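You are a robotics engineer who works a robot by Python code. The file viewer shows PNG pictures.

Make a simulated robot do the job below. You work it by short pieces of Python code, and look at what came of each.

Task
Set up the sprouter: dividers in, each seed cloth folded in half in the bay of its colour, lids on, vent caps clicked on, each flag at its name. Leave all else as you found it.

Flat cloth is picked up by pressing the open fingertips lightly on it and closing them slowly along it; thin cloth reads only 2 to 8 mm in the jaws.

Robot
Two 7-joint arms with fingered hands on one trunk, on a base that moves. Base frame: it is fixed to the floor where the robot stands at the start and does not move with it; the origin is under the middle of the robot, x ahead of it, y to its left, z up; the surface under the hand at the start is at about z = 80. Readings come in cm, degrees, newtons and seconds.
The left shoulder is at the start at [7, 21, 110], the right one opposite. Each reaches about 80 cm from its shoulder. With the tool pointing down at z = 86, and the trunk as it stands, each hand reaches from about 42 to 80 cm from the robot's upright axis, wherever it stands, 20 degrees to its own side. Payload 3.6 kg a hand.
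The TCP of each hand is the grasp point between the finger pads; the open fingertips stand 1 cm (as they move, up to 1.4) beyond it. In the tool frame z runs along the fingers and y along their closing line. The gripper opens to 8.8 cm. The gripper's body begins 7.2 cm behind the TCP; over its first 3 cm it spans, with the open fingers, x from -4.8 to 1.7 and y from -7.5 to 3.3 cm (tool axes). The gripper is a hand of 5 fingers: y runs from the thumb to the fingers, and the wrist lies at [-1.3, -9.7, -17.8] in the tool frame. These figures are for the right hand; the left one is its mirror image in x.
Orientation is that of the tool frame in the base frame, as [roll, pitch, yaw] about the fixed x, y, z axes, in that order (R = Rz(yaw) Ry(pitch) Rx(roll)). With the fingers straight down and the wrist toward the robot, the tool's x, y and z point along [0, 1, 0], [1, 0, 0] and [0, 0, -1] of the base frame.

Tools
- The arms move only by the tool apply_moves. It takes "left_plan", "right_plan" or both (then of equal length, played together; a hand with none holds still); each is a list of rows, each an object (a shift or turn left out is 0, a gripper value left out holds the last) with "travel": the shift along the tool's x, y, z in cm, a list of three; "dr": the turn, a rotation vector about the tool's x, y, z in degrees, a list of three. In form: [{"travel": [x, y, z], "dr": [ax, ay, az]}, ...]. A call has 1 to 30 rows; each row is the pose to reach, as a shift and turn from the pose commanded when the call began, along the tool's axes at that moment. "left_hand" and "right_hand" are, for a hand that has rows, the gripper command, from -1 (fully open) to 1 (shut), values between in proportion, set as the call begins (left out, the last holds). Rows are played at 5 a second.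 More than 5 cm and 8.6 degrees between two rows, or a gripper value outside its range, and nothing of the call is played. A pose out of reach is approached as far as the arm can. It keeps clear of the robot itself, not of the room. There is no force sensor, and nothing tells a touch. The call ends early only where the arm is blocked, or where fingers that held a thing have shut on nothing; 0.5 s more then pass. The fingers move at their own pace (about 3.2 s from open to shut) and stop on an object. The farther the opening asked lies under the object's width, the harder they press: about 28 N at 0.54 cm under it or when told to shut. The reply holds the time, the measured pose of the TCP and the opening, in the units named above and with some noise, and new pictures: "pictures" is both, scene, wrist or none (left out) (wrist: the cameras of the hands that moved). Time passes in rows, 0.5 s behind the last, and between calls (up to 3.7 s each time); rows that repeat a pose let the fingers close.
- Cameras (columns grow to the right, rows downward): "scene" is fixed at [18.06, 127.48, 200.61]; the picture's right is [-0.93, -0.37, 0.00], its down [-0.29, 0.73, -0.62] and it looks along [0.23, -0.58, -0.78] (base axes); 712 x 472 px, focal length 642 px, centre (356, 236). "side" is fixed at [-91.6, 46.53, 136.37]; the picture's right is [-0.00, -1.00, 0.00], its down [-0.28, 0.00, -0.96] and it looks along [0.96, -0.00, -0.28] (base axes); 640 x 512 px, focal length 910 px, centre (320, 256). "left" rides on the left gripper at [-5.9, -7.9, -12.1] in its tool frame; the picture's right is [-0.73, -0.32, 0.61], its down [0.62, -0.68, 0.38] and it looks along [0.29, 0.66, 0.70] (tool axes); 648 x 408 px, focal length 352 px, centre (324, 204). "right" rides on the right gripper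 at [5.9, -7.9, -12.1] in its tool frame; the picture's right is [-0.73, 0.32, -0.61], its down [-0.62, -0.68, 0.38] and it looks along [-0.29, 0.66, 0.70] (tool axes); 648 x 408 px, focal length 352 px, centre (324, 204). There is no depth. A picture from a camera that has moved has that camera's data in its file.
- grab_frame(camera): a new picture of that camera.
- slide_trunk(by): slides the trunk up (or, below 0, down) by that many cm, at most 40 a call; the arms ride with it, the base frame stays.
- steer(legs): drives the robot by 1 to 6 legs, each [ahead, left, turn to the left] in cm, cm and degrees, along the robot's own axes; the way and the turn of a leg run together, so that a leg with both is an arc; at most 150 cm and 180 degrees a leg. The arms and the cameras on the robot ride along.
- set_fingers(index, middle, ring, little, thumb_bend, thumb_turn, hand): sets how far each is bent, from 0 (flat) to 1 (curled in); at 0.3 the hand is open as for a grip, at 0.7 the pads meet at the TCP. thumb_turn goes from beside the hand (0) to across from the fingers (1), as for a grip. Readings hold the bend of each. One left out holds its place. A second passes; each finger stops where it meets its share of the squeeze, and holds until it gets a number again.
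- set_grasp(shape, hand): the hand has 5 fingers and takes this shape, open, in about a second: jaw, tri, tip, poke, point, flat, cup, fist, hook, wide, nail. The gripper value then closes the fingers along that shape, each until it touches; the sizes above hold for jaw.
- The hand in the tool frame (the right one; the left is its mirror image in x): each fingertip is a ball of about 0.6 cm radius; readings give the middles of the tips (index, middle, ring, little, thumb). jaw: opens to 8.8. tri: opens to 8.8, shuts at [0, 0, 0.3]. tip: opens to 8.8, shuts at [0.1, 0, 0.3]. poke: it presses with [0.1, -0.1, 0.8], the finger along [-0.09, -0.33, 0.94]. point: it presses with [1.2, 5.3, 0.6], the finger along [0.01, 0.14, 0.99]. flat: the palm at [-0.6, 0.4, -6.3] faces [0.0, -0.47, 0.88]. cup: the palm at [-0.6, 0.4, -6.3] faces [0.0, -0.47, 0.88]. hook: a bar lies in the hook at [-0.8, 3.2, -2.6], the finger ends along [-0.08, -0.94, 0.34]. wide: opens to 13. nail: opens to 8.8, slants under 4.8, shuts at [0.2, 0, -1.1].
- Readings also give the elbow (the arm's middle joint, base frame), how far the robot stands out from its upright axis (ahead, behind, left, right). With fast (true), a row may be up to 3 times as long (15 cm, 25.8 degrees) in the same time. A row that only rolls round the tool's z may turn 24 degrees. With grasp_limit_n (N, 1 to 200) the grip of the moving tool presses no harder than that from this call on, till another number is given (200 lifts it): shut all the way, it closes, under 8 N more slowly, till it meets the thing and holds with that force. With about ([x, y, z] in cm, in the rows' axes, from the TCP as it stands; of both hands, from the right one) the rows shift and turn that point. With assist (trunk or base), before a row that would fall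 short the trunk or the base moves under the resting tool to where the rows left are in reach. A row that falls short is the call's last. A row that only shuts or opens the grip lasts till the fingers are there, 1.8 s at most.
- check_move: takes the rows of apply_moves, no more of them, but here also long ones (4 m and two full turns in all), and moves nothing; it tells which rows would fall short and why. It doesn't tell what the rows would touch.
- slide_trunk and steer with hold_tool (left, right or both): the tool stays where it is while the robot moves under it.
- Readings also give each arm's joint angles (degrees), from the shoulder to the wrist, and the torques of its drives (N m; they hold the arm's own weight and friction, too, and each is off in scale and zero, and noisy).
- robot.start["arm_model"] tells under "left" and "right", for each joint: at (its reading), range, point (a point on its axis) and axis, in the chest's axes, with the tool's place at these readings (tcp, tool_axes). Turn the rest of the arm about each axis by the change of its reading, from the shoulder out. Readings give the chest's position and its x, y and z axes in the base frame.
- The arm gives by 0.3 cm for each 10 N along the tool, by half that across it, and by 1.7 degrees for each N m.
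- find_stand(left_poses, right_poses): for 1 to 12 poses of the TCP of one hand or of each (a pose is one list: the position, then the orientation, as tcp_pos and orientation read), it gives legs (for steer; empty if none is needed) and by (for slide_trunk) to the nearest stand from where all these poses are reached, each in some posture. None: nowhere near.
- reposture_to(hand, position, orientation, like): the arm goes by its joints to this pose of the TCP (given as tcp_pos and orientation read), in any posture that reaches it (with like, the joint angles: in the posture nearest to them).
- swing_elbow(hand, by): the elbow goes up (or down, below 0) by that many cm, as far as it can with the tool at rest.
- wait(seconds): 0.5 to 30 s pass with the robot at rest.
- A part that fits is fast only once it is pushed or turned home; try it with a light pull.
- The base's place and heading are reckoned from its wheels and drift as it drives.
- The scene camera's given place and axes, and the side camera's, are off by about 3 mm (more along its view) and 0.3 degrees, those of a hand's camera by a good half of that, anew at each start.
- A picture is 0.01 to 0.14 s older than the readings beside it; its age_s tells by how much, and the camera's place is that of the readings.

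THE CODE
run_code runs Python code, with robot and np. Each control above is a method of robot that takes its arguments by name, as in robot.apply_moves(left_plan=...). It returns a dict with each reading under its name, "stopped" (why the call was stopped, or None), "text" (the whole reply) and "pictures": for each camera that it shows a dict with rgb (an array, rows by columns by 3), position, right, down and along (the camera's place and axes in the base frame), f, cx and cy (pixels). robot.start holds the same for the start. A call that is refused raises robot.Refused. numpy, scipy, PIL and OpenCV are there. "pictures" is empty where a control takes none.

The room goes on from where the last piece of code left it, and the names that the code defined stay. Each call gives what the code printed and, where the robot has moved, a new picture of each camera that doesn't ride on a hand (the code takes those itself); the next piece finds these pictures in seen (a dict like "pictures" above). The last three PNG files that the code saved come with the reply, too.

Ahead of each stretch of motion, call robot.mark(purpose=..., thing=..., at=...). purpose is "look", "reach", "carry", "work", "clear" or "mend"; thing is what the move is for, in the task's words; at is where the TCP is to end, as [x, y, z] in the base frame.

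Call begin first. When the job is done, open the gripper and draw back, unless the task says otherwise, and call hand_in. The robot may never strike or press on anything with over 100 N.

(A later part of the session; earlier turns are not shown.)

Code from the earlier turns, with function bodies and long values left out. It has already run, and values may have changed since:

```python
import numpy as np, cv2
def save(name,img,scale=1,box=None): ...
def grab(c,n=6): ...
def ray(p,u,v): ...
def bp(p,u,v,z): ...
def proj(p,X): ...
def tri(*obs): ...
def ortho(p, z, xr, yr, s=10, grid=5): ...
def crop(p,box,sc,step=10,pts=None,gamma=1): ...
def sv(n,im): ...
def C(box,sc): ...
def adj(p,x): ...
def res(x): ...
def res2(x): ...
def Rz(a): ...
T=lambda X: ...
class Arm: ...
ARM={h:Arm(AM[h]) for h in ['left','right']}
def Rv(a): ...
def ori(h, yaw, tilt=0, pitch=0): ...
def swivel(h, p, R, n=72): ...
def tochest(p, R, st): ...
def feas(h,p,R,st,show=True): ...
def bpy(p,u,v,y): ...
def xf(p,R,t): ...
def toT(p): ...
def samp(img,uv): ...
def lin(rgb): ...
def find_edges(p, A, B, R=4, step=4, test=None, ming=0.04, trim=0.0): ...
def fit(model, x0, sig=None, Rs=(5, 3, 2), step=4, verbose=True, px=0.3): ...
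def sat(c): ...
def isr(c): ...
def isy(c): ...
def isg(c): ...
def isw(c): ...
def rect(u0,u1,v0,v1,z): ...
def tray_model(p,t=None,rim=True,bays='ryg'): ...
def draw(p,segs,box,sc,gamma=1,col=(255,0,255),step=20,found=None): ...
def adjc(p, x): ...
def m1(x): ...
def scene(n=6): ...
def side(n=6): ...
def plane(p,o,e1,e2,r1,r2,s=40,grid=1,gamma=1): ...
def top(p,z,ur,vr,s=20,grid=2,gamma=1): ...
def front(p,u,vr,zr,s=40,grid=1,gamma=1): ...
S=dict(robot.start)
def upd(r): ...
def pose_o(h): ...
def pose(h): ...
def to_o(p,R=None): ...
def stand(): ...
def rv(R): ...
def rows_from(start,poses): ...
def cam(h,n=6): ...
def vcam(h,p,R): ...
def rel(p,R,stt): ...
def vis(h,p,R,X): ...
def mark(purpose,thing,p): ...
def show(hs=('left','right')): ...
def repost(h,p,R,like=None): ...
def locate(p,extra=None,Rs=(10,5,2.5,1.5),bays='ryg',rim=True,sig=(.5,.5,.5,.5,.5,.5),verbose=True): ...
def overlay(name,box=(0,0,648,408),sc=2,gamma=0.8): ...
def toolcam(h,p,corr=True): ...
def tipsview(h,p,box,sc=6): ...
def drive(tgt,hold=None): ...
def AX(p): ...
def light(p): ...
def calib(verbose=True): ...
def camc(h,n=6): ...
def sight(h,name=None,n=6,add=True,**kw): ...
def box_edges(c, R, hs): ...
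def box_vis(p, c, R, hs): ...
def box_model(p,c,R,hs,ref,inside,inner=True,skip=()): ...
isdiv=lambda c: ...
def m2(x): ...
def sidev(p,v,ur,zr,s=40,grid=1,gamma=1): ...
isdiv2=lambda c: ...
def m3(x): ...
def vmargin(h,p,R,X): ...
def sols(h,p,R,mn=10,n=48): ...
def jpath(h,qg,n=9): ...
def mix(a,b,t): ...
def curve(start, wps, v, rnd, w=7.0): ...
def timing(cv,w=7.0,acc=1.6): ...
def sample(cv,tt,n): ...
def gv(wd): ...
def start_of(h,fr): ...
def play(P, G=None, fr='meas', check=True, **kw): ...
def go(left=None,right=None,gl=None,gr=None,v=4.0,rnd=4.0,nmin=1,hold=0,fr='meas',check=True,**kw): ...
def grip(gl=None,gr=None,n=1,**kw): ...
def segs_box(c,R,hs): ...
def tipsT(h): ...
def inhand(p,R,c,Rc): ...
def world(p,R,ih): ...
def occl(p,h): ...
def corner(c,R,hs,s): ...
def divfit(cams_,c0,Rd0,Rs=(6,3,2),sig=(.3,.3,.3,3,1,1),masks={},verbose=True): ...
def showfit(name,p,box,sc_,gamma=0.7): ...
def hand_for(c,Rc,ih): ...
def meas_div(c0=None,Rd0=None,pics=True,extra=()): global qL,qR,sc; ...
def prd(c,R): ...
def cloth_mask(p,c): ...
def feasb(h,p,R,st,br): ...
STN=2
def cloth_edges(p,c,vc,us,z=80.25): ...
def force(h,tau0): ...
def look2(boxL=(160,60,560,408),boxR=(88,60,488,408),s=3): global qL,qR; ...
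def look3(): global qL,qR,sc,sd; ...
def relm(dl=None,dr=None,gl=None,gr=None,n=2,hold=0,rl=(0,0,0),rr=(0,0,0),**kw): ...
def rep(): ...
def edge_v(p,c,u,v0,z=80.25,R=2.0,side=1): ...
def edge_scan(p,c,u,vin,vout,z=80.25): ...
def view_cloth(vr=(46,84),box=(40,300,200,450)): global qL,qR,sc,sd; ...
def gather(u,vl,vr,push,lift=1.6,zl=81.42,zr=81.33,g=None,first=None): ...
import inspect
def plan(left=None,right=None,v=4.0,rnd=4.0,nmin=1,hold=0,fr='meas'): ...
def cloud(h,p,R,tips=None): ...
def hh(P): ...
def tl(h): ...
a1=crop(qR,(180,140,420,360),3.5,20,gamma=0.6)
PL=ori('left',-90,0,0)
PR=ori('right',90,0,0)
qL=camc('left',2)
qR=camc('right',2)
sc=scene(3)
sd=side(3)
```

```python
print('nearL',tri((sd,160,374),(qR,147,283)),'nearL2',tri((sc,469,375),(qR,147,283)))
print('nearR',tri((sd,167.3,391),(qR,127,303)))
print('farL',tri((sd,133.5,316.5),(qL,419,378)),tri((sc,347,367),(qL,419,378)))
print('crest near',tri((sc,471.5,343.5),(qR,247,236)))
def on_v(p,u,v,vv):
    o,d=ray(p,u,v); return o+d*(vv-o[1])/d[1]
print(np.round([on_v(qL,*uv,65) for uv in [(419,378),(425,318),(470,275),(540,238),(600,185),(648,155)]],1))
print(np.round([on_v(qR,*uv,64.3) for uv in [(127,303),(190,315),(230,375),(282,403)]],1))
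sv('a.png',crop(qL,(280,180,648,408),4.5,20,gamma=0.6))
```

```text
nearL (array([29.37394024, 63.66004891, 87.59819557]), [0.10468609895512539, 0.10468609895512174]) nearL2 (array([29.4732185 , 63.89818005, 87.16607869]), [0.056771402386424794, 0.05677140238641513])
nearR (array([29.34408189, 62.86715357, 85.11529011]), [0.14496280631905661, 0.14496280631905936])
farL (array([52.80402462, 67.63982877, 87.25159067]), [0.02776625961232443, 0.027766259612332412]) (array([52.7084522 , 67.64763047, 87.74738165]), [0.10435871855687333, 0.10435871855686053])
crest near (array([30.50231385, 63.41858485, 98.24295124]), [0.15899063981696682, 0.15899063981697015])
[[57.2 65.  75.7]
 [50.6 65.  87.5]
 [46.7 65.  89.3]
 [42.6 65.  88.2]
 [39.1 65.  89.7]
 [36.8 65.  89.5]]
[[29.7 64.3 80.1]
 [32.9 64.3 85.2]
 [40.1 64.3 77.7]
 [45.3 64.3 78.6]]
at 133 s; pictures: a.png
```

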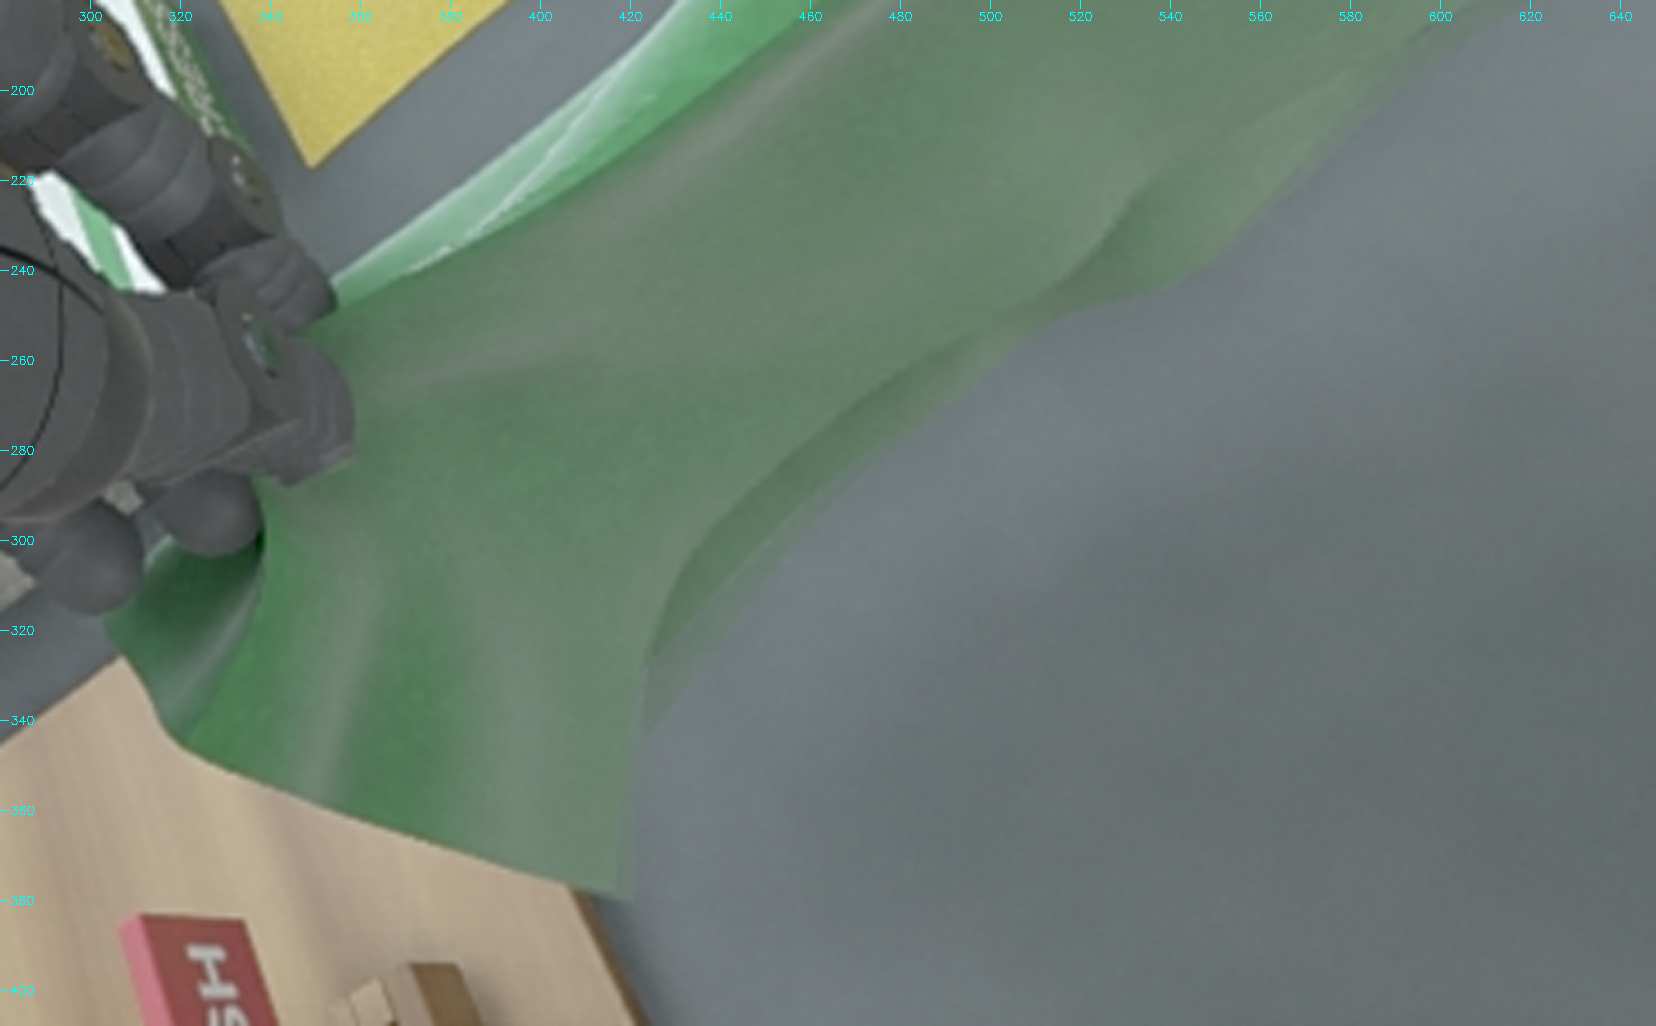

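```python
for st in [(21,38.5,0,120.2),(21,36,0,120.2),(22,37,0,118)]:
    print(st)
    for v_,z_ in [(48,102),(52,92),(41,82.5)]:
        feasb('left',np.array([80.4,v_,z_]),PL,st,1); feasb('right',np.array([63.9,v_,z_]),PR,st,-1)
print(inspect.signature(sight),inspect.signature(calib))
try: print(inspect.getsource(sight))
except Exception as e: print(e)
```

```text
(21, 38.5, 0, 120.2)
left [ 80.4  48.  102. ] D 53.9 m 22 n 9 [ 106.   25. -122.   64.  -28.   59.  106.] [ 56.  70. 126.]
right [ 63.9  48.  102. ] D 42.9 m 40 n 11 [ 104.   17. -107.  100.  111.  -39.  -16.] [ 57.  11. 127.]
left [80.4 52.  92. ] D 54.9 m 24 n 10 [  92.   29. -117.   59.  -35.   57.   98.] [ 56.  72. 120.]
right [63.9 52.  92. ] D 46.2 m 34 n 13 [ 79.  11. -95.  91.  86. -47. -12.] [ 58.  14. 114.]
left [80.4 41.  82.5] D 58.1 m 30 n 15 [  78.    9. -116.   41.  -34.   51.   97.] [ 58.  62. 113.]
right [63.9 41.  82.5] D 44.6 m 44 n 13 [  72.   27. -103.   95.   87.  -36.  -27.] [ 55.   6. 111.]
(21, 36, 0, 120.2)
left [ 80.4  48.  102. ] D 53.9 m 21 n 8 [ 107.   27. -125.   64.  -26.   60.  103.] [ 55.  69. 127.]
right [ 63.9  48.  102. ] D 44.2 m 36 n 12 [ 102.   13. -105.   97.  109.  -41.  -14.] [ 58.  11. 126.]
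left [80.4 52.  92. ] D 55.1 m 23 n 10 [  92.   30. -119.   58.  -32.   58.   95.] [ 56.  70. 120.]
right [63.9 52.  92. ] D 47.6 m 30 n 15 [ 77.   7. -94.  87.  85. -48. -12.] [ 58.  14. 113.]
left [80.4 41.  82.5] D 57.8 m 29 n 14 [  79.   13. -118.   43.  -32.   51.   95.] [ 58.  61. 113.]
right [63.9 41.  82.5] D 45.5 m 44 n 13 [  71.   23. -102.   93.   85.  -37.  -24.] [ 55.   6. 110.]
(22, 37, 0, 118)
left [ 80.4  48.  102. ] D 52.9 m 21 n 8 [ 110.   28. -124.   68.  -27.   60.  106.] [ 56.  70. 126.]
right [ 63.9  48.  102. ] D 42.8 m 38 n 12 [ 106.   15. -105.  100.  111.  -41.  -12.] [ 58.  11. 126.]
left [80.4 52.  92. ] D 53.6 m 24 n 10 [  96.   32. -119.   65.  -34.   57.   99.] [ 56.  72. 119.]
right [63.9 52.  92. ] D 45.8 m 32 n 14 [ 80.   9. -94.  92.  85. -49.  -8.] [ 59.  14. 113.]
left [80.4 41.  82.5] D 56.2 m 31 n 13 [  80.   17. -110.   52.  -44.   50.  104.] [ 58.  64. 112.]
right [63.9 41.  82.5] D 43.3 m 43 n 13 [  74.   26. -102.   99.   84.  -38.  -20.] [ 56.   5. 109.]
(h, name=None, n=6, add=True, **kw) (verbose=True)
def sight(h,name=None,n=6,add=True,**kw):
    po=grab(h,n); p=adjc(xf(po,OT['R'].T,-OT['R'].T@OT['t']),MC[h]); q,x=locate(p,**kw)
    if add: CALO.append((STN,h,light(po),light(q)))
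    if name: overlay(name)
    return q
at 133 s; pictures: none, as the robot has not moved
```

```python
mark('carry','green seed cloth',(80.4,47.7,102.5))
go(left=[(np.array([53.3,61.0,102.5]),PL)],right=[(np.array([36.8,61.0,102.5]),PR)],v=2.0)
drive((21,39,0)); show(); tl('left'); tl('right')
STN+=1
qL=sight('left','a.png',add=False,Rs=(12,6,3,1.5),sig=(1,)*6)
q0=camc('left',1); print(q0['position'],qL['position'])
sc=scene(3); qR=camc('right',2)
sv('b.png',np.hstack([crop(qR,(0,0,648,408),1.4,40,gamma=0.7),crop(sc,(180,200,400,400),2.856,20,gamma=0.8)[:571]]))
```

```text
leg [ 27.1 -13.1   0. ] None
t 138.2 stopped None stand [ 22.11  38.91  -0.07 120.25]
left [ 81.15  47.62 102.54] y [-0.007 -1.     0.002] z [ 0.005 -0.002 -1.   ] w 0.0 q [86.2, 30.5, -82.4, 68.0, -65.1, 71.9, 122.9] elb [ 57.  73. 119.]
right [ 64.69  47.62 102.52] y [ 0.003  1.    -0.003] z [ 0.001 -0.003 -1.   ] w 0.0 q [99.6, 19.6, -100.6, 103.0, 103.8, -44.5, -11.3] elb [ 58.  10. 125.]
left 0.0 [[-0.56, 0.98, 0.44], [0.87, -0.33, 0.24], [2.29, -0.18, -0.06], [-0.28, 0.04, 0.36]]
right 0.0 [[0.47, 0.09, 0.35], [-0.88, -0.09, 0.22], [-2.27, -0.26, 0.04], [-0.01, -0.88, 0.08]]
n 598 med px 0.15 x [ 0.297 -0.149 -0.113  0.109  0.095  0.049] sd [0.025 0.032 0.014 0.034 0.033 0.029]
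[ 75.1616683   55.47241585 114.71318497] [ 74.82216366  55.53989606 114.67014703]
at 139 s; pictures: scene, side, a.png, b.png
```

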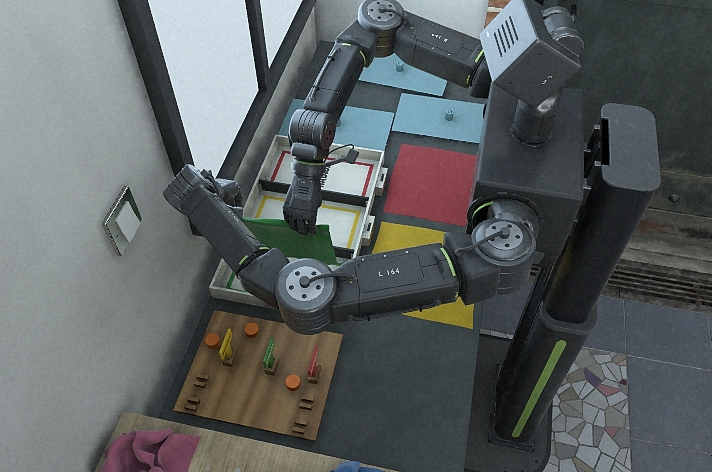

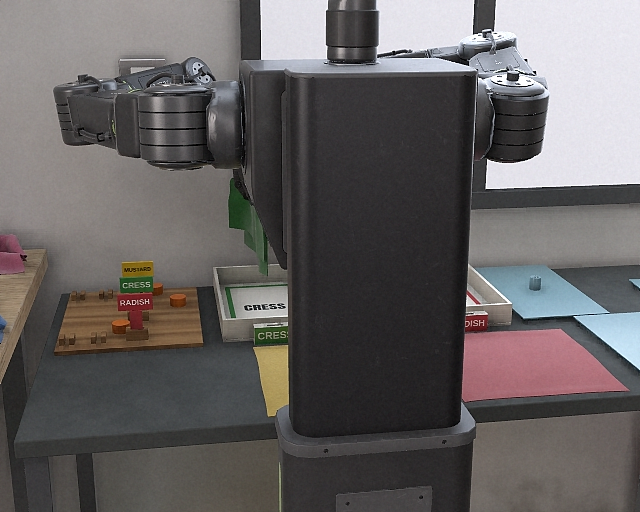

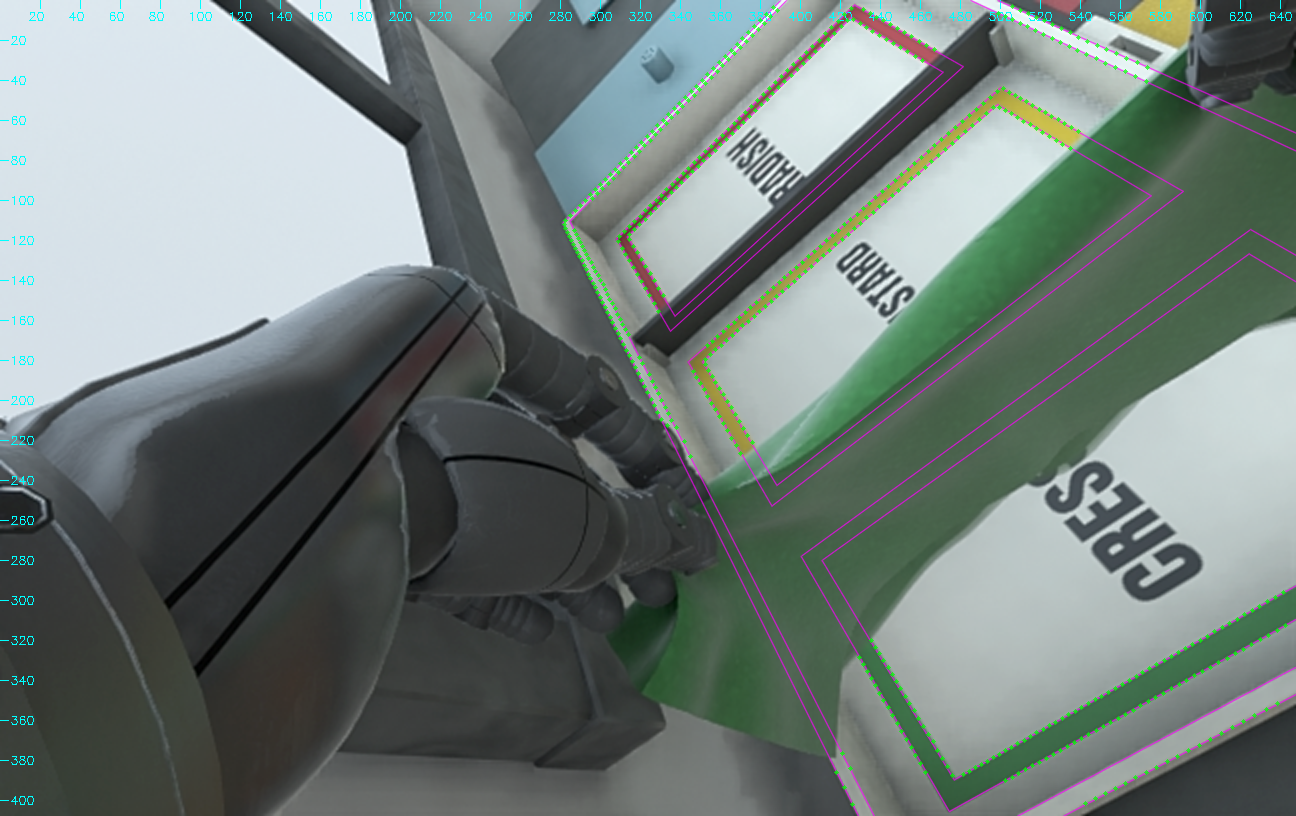

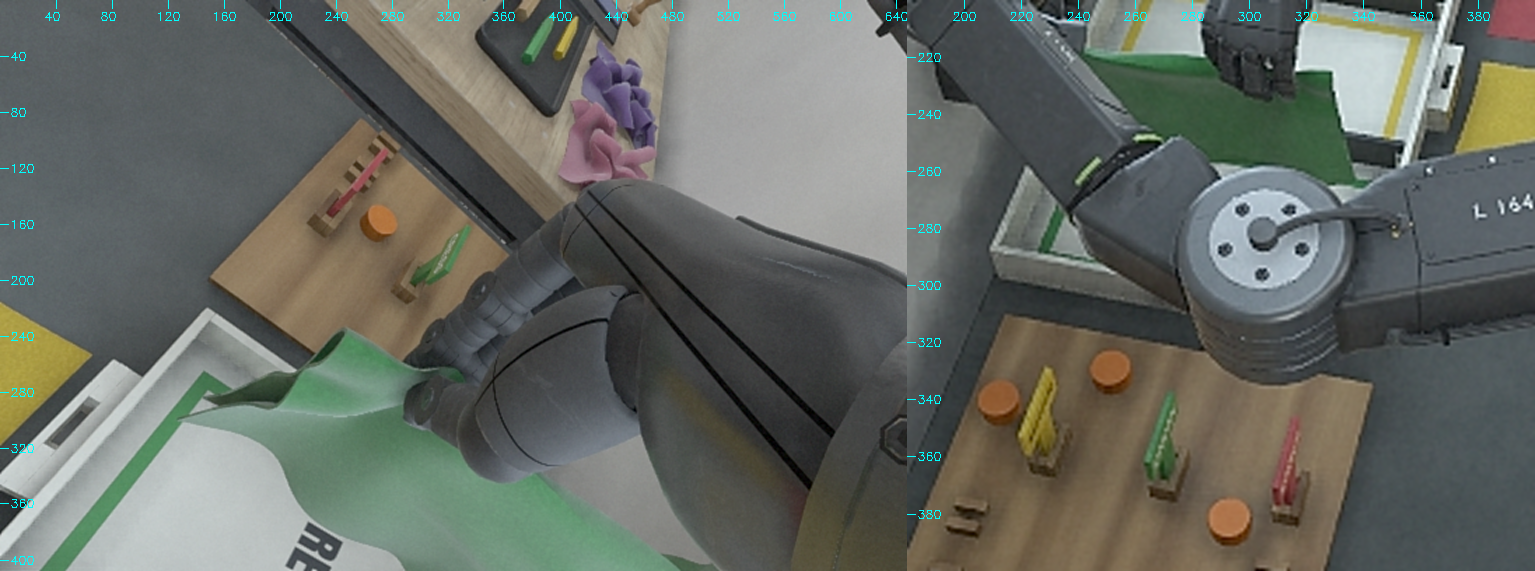

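```python
qL=sight('left',None,add=True,Rs=(12,6,3,1.5),sig=(1,)*6); calib(); show()
qL=camc('left',2); qR=camc('right',2); sd=side(6); sc=scene(3)
sv('a.png',crop(sd,(210,160,300,350),6,10,gamma=0.6))
```

```text
n 605 med px 0.15 x [ 0.305 -0.149 -0.118  0.109  0.085  0.049] sd [0.024 0.032 0.014 0.034 0.032 0.029]
mc [-0.07 -0.11 -0.11  0.08  0.12 -0.22 -0.07 -0.04  0.38  0.    0.1  -0.3 ] z,tilt [-0.09 -0.01 -0.02] stands [[0.57, 0.29, 0.23], [0.23, 0.22, 0.31], [0.75, 0.06, 0.45]]
res [[-0.01, 0.01, -0.01, 0.06, 0.04, -0.03], [-0.01, -0.06, -0.05, -0.03, 0.03, -0.04], [0.01, 0.06, 0.02, -0.0, 0.04, 0.01], [-0.0, 0.0, 0.04, 0.02, 0.03, -0.04]]
t 138.2 stopped None stand [ 21.7   39.11  -0.2  120.26]
left [ 80.76  47.68 102.54] y [-0.009 -1.     0.002] z [ 0.005 -0.002 -1.   ] w 0.0 q [86.2, 30.5, -82.4, 68.0, -65.1, 71.9, 122.9] elb [ 57.  73. 119.]
right [ 64.31  47.72 102.52] y [ 0.005  1.    -0.003] z [ 0.001 -0.003 -1.   ] w 0.0 q [99.6, 19.6, -100.6, 103.0, 103.8, -44.5, -11.3] elb [ 58.  10. 125.]
at 139 s; pictures: a.png
```

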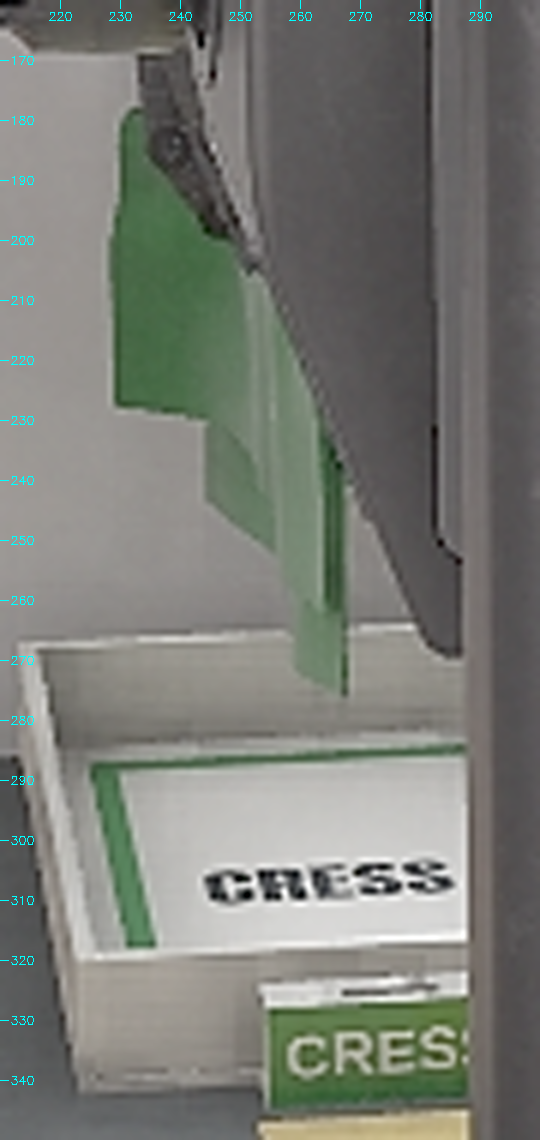

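```python
print('nearL',tri((sd,264,262),(qR,147,283))[0],'nearR',tri((sd,267.5,276),(qR,127,302))[0],'farL',tri((sd,229,227.5),(qL,417,378))[0])
def on_u(p,u,v,uu):
    o,d=ray(p,u,v); return o+d*(uu-o[0])/d[0]
print('farR',on_u(sd,244,243,84))
print('long',np.round([bp(qR,*uv,90.3) for uv in [(127,302),(160,306),(190,317),(207,345),(230,372),(270,390),(285,405)]],1).tolist())
print('long2',np.round([bp(qL,*uv,90.0) for uv in [(427,322),(450,290),(510,245),(540,233),(565,200),(610,172),(648,158)]],1).tolist())
print('short',np.round([bp(qL,*uv,92.8) for uv in [(417,378),(421,335),(432,305),(460,275),(510,243),(530,222),(565,198),(610,172),(648,158)]],1).tolist())
sv('a.png',crop(qL,(340,120,648,408),4,20,gamma=0.5))
```

```text
nearL [59.80185342 46.61101818 92.9889342 ] nearR [59.75948571 45.97752755 90.52118064] farL [83.27161835 50.55445361 92.86016792]
farR [84.         47.79004372 89.49250136]
long [[59.8, 46.0, 90.3], [61.5, 46.8, 90.3], [63.5, 47.2, 90.3], [65.4, 46.3, 90.3], [67.7, 45.7, 90.3], [70.9, 46.0, 90.3], [72.4, 45.7, 90.3]]
long2 [[81.8, 47.2, 90.0], [79.2, 46.2, 90.0], [74.3, 46.0, 90.0], [72.4, 46.5, 90.0], [70.0, 45.6, 90.0], [67.1, 45.8, 90.0], [65.3, 46.4, 90.0]]
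short [[83.3, 50.5, 92.8], [81.8, 48.6, 92.8], [80.2, 47.4, 92.8], [77.7, 46.9, 92.8], [74.2, 47.0, 92.8], [72.6, 46.7, 92.8], [70.4, 46.7, 92.8], [68.0, 46.9, 92.8], [66.4, 47.4, 92.8]]
at 139 s; pictures: a.png
```

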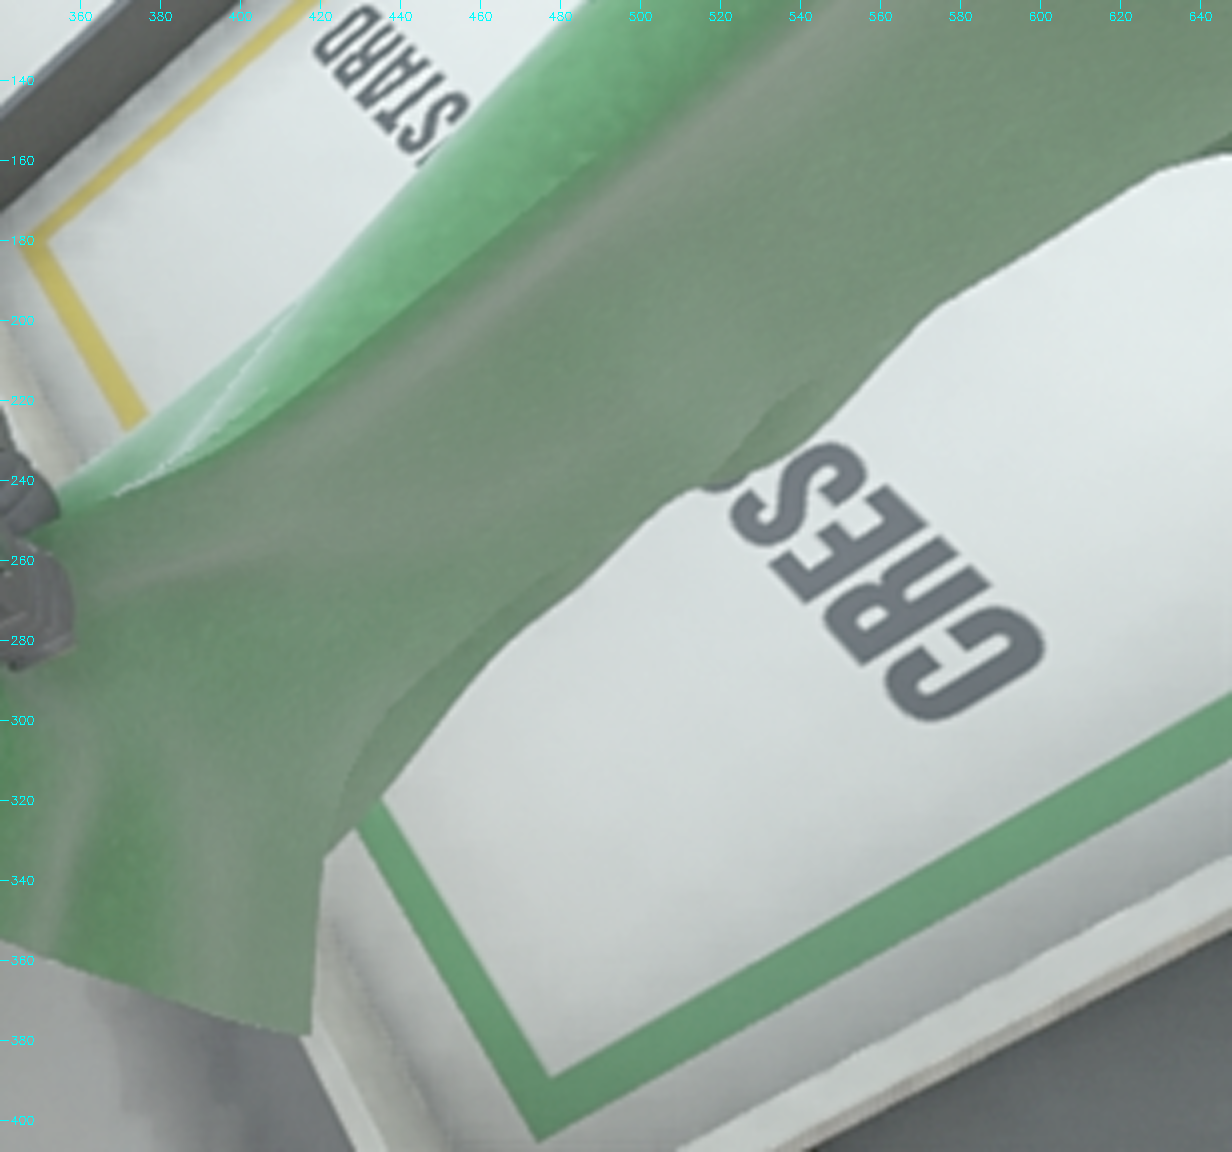

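```python
PL2=ori('left',-102,0,0)
uF,uN=80.7,64.3
mark('carry','green seed cloth',(uF,42.7,82.6))
WL=[(np.array([uF,51.6,98.]),PL2),(np.array([uF,52.0,94.2]),PL2,1.2),(np.array([uF,50.3,91.9]),PL2,0.8),(np.array([uF,51.3,90.8]),PL2,0.6)]
WR=[(np.array([uN,52.6,97.8]),PR),(np.array([uN,53.1,93.7]),PR,1.2),(np.array([uN,51.3,91.5]),PR,0.8),(np.array([uN,52.3,90.6]),PR,0.6)]
go(left=WL,right=WR,v=1.6,rnd=0.6); show()
def lookbay(name='a.png',gl=0.6,gr=0.6):
    global qL,qR,sd,sc
    qL=camc('left',2); qR=camc('right',2); sd=side(4); sc=scene(3)
    sv(name,np.hstack([crop(qL,(200,0,648,408),2,40,gamma=gl),crop(qR,(0,0,448,408),2,40,gamma=gr)]))
lookbay(); sv('b.png',np.hstack([crop(sd,(200,220,320,350),6,10,gamma=0.6),crop(sc,(200,210,360,340),6,20,gamma=0.7)]))
```

```text
t 141.9 stopped None stand [ 21.7   39.11  -0.2  120.51]
left [80.66 51.35 90.78] y [-0.208 -0.978 -0.004] z [-0.001  0.004 -1.   ] w 0.0 q [81.2, 26.9, -97.3, 53.7, -51.8, 69.7, 94.0] elb [ 57.  71. 116.]
right [64.32 52.36 90.64] y [ 0.004  1.    -0.003] z [ 0.001 -0.003 -1.   ] w 0.0 q [87.1, 8.8, -108.1, 91.8, 92.2, -35.0, -9.9] elb [ 59.  16. 118.]
at 142 s; pictures: scene, side, a.png, b.png
```

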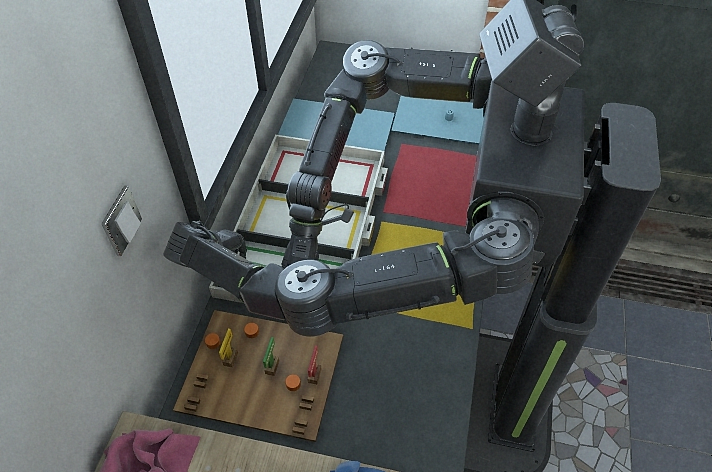

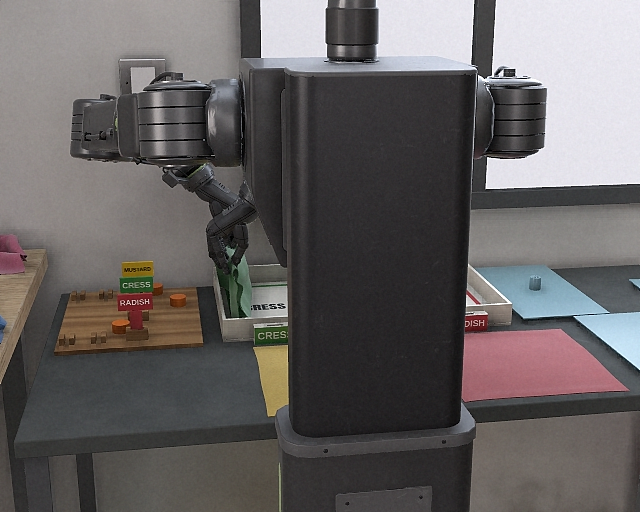

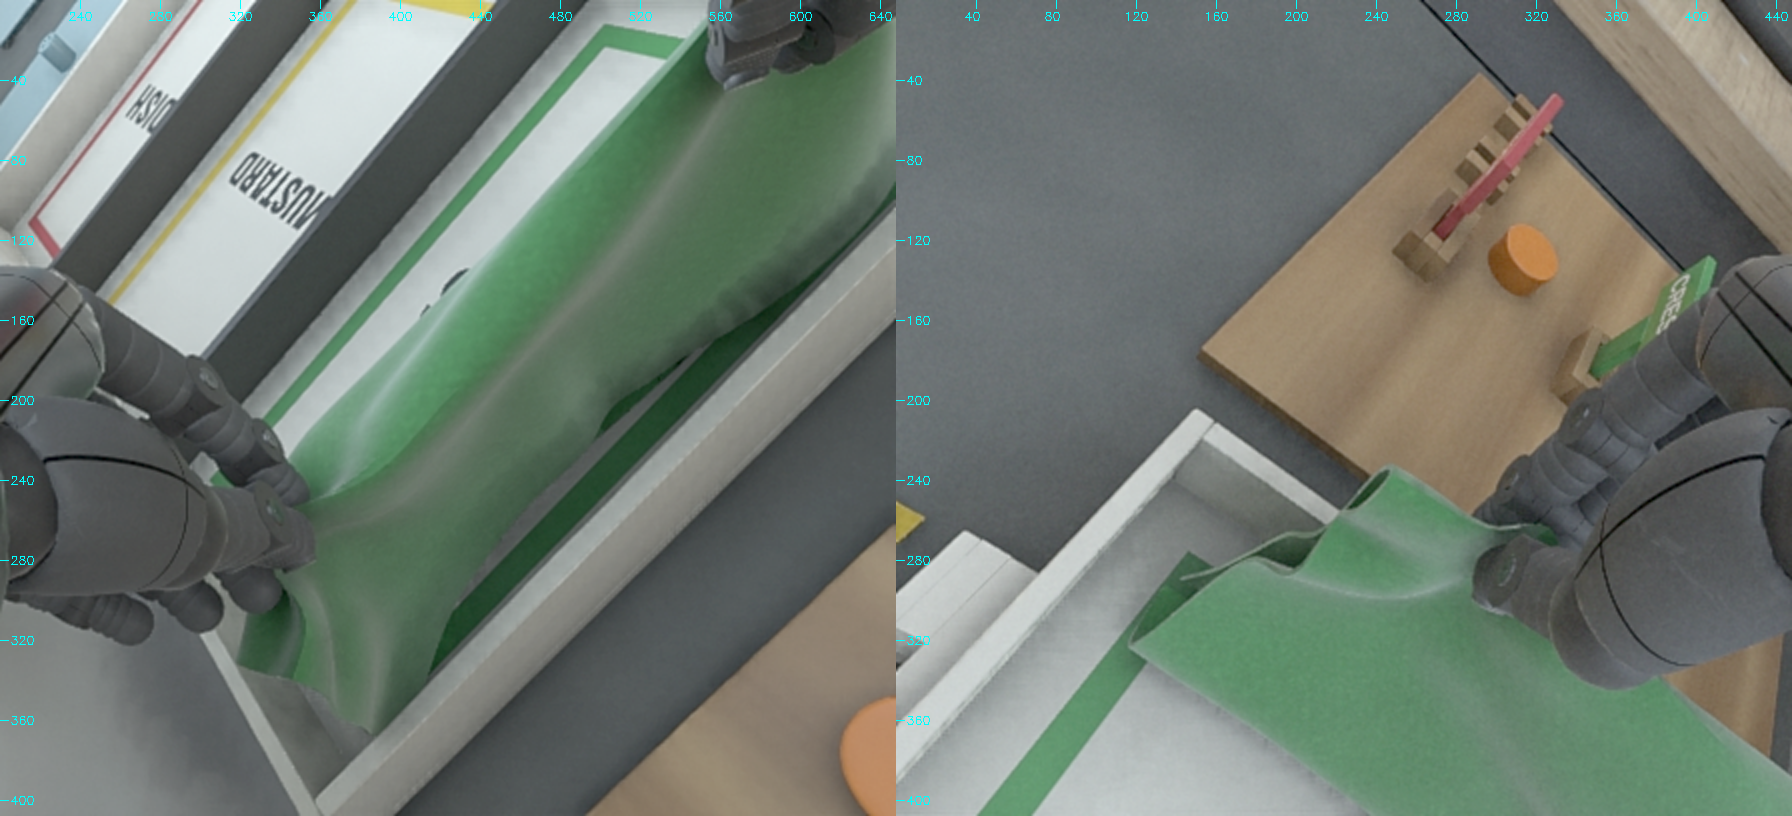

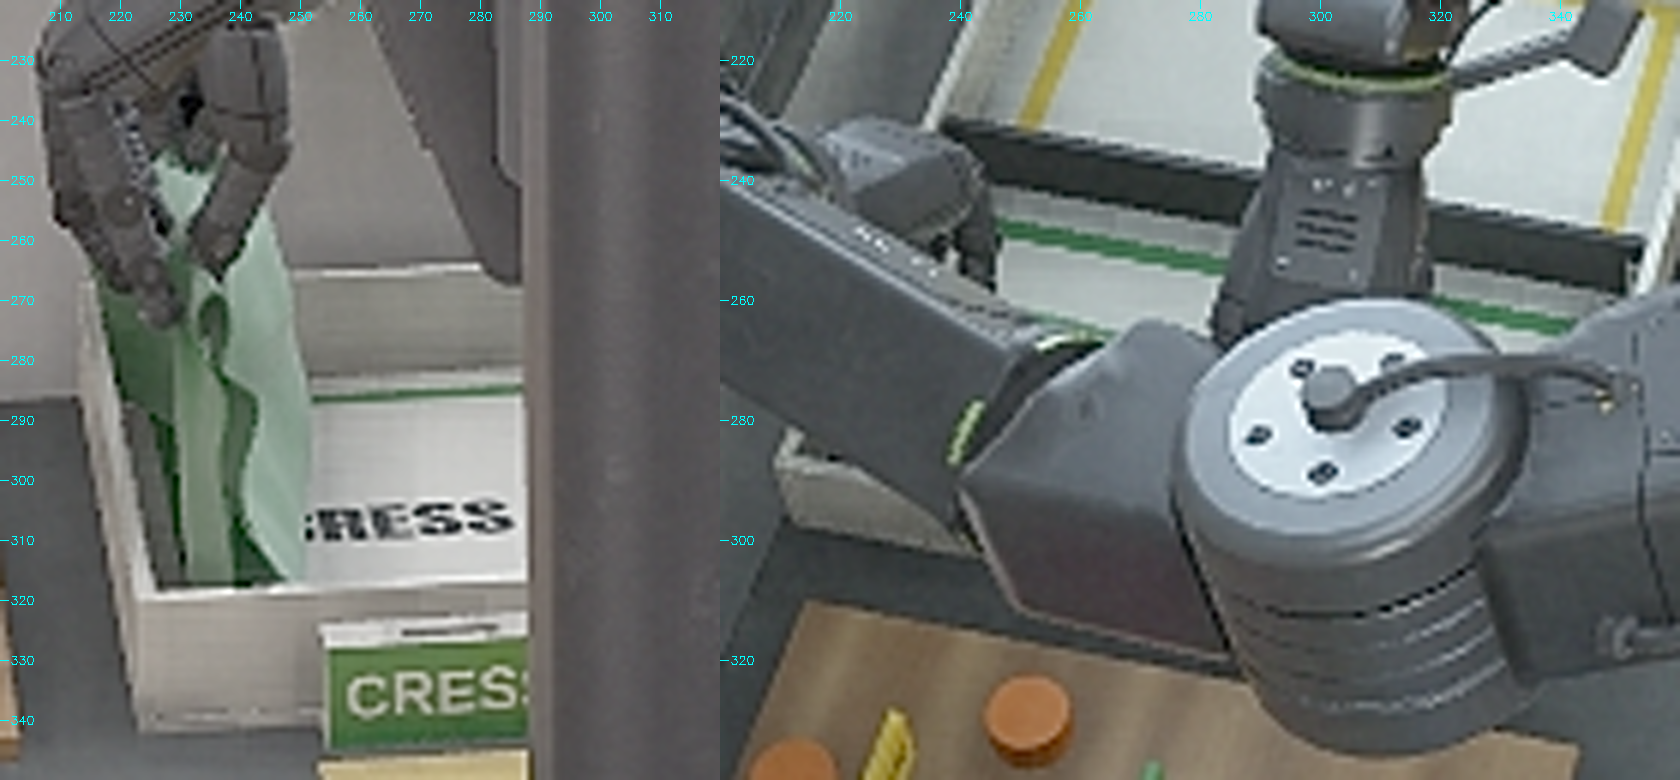

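```python
qL=camc('left',6); qR=camc('right',6)
def stretch(im,lo=20,hi=150): return np.clip((im.astype(float)-lo)*255/(hi-lo),0,255).astype(np.uint8)
sv('a.png',stretch(crop(qR,(100,250,230,360),8,10),40,190))
sv('b.png',stretch(crop(qL,(380,70,648,380),3.6,20),10,150))
print(np.round([bp(qR,*uv,80.8) for uv in [(117,321),(140,300),(143,289),(155,293)]],1).tolist())
print(np.round([bp(qL,*uv,81.0) for uv in [(386,365),(422,315),(450,270),(498,215),(540,180),(600,138),(648,90)]],1).tolist())
```

```text
[[59.9, 49.1, 80.8], [60.1, 50.5, 80.8], [59.9, 51.1, 80.8], [60.6, 51.3, 80.8]]
[[84.9, 51.8, 81.0], [81.0, 51.2, 81.0], [77.7, 50.5, 81.0], [73.2, 50.3, 81.0], [70.1, 50.7, 81.0], [66.4, 51.5, 81.0], [63.0, 51.6, 81.0]]
at 142 s; pictures: a.png, b.png
```

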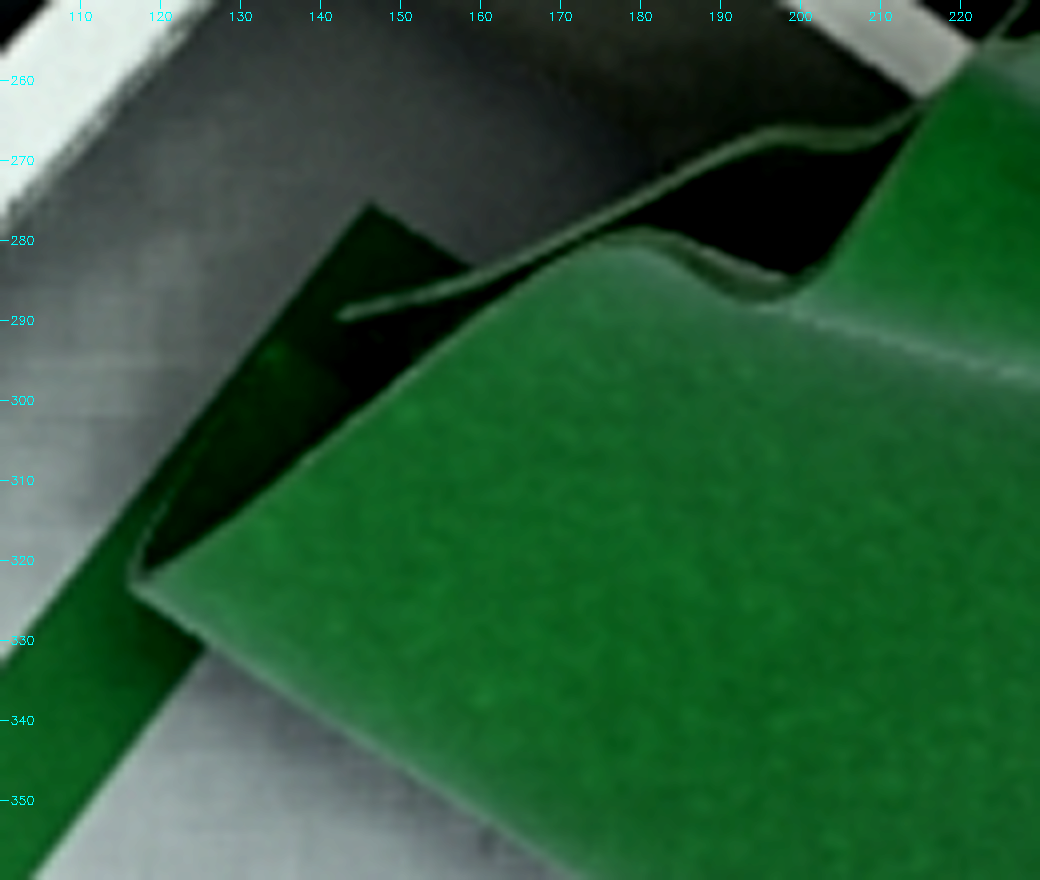

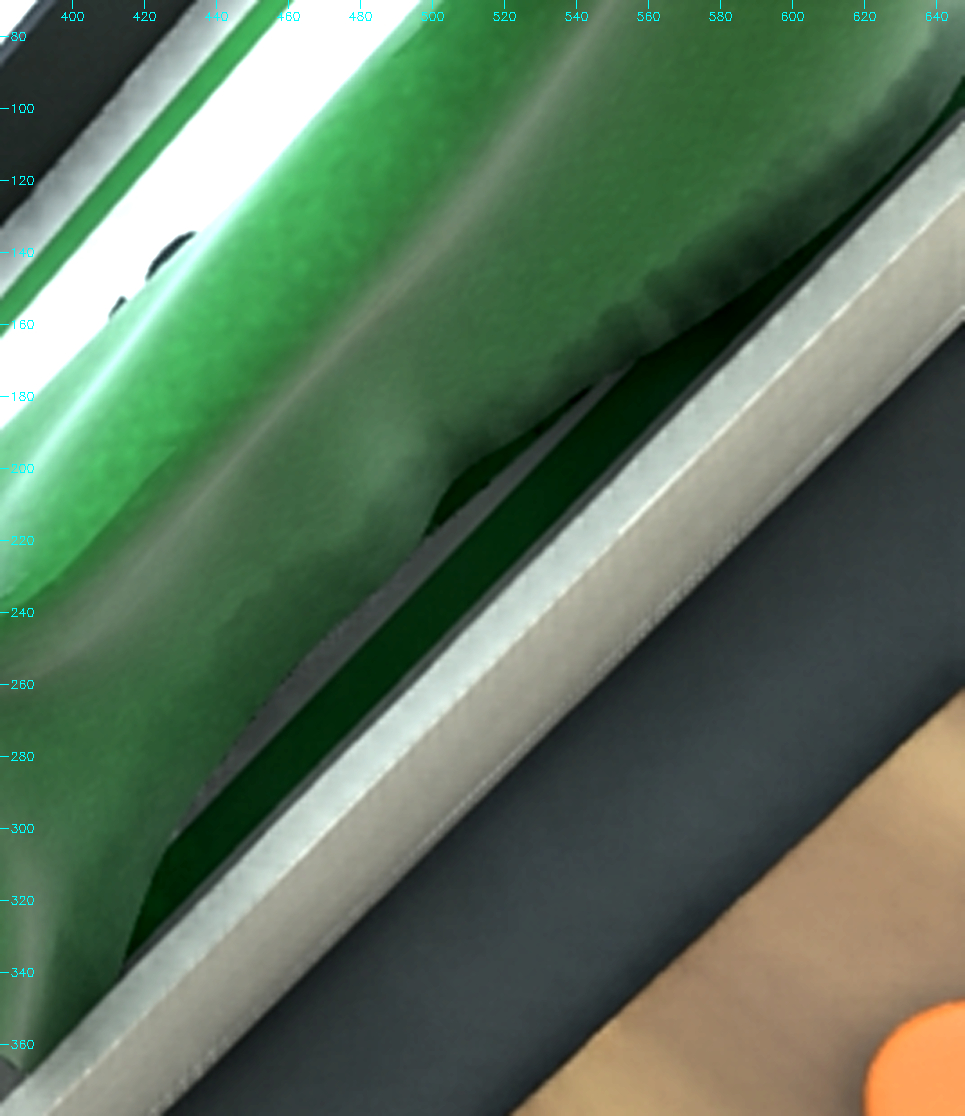

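```python
def OL(p,y=-97): return ori('left',y,0,-p)
def OR(p,y=90): return ori('right',y,0,p)
WL=[(np.array([uF,51.2,90.1]),PL2,0.6),(np.array([uF,50.3,89.2]),OL(1,-101),0.8),(np.array([uF,47.6,87.4]),OL(6,-100)),(np.array([uF,44.8,85.0]),OL(12,-98)),(np.array([uF,42.2,82.7]),OL(17,-96),1.0)]
WR=[(np.array([uN,52.2,90.0]),PR,0.6),(np.array([uN,51.2,89.1]),OR(1),0.8),(np.array([uN,48.1,87.3]),OR(6)),(np.array([uN,45.0,84.9]),OR(12)),(np.array([uN,42.3,82.7]),OR(17),1.0)]
P=plan(left=WL,right=WR,v=1.3,rnd=0.6)
for h in P:
    c=cloud(h,*P[h][-1]); c=c[c[:,2]-c[:,3]<84.3]; print(h,'min v under rim',np.round((c[:,1]-c[:,3]).min(),1),'max u',np.round((c[:,0]+c[:,3]).max(),1))
play(P); show(); lookbay(); sv('b.png',np.hstack([crop(sd,(200,220,320,350),6,10,gamma=0.6),crop(sc,(200,210,360,340),6,20,gamma=0.7)]))
```

```text
left min v under rim 38.3 max u 84.9
right min v under rim 38.3 max u 68.5
t 146.1 stopped None stand [ 21.7   39.11  -0.2  120.28]
left [80.75 42.15 82.73] y [-0.104 -0.952 -0.289] z [ 0.029  0.288 -0.957] w 0.0 q [78.4, 6.5, -108.2, 42.9, -63.5, 59.1, 112.1] elb [ 59.  60. 113.]
right [64.34 42.19 82.68] y [-0.009  0.957  0.291] z [-0.001  0.291 -0.957] w 0.0 q [63.2, 32.4, -97.4, 95.0, 108.2, -26.2, -54.6] elb [ 53.   4. 108.]
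at 147 s; pictures: scene, side, a.png, b.png
```

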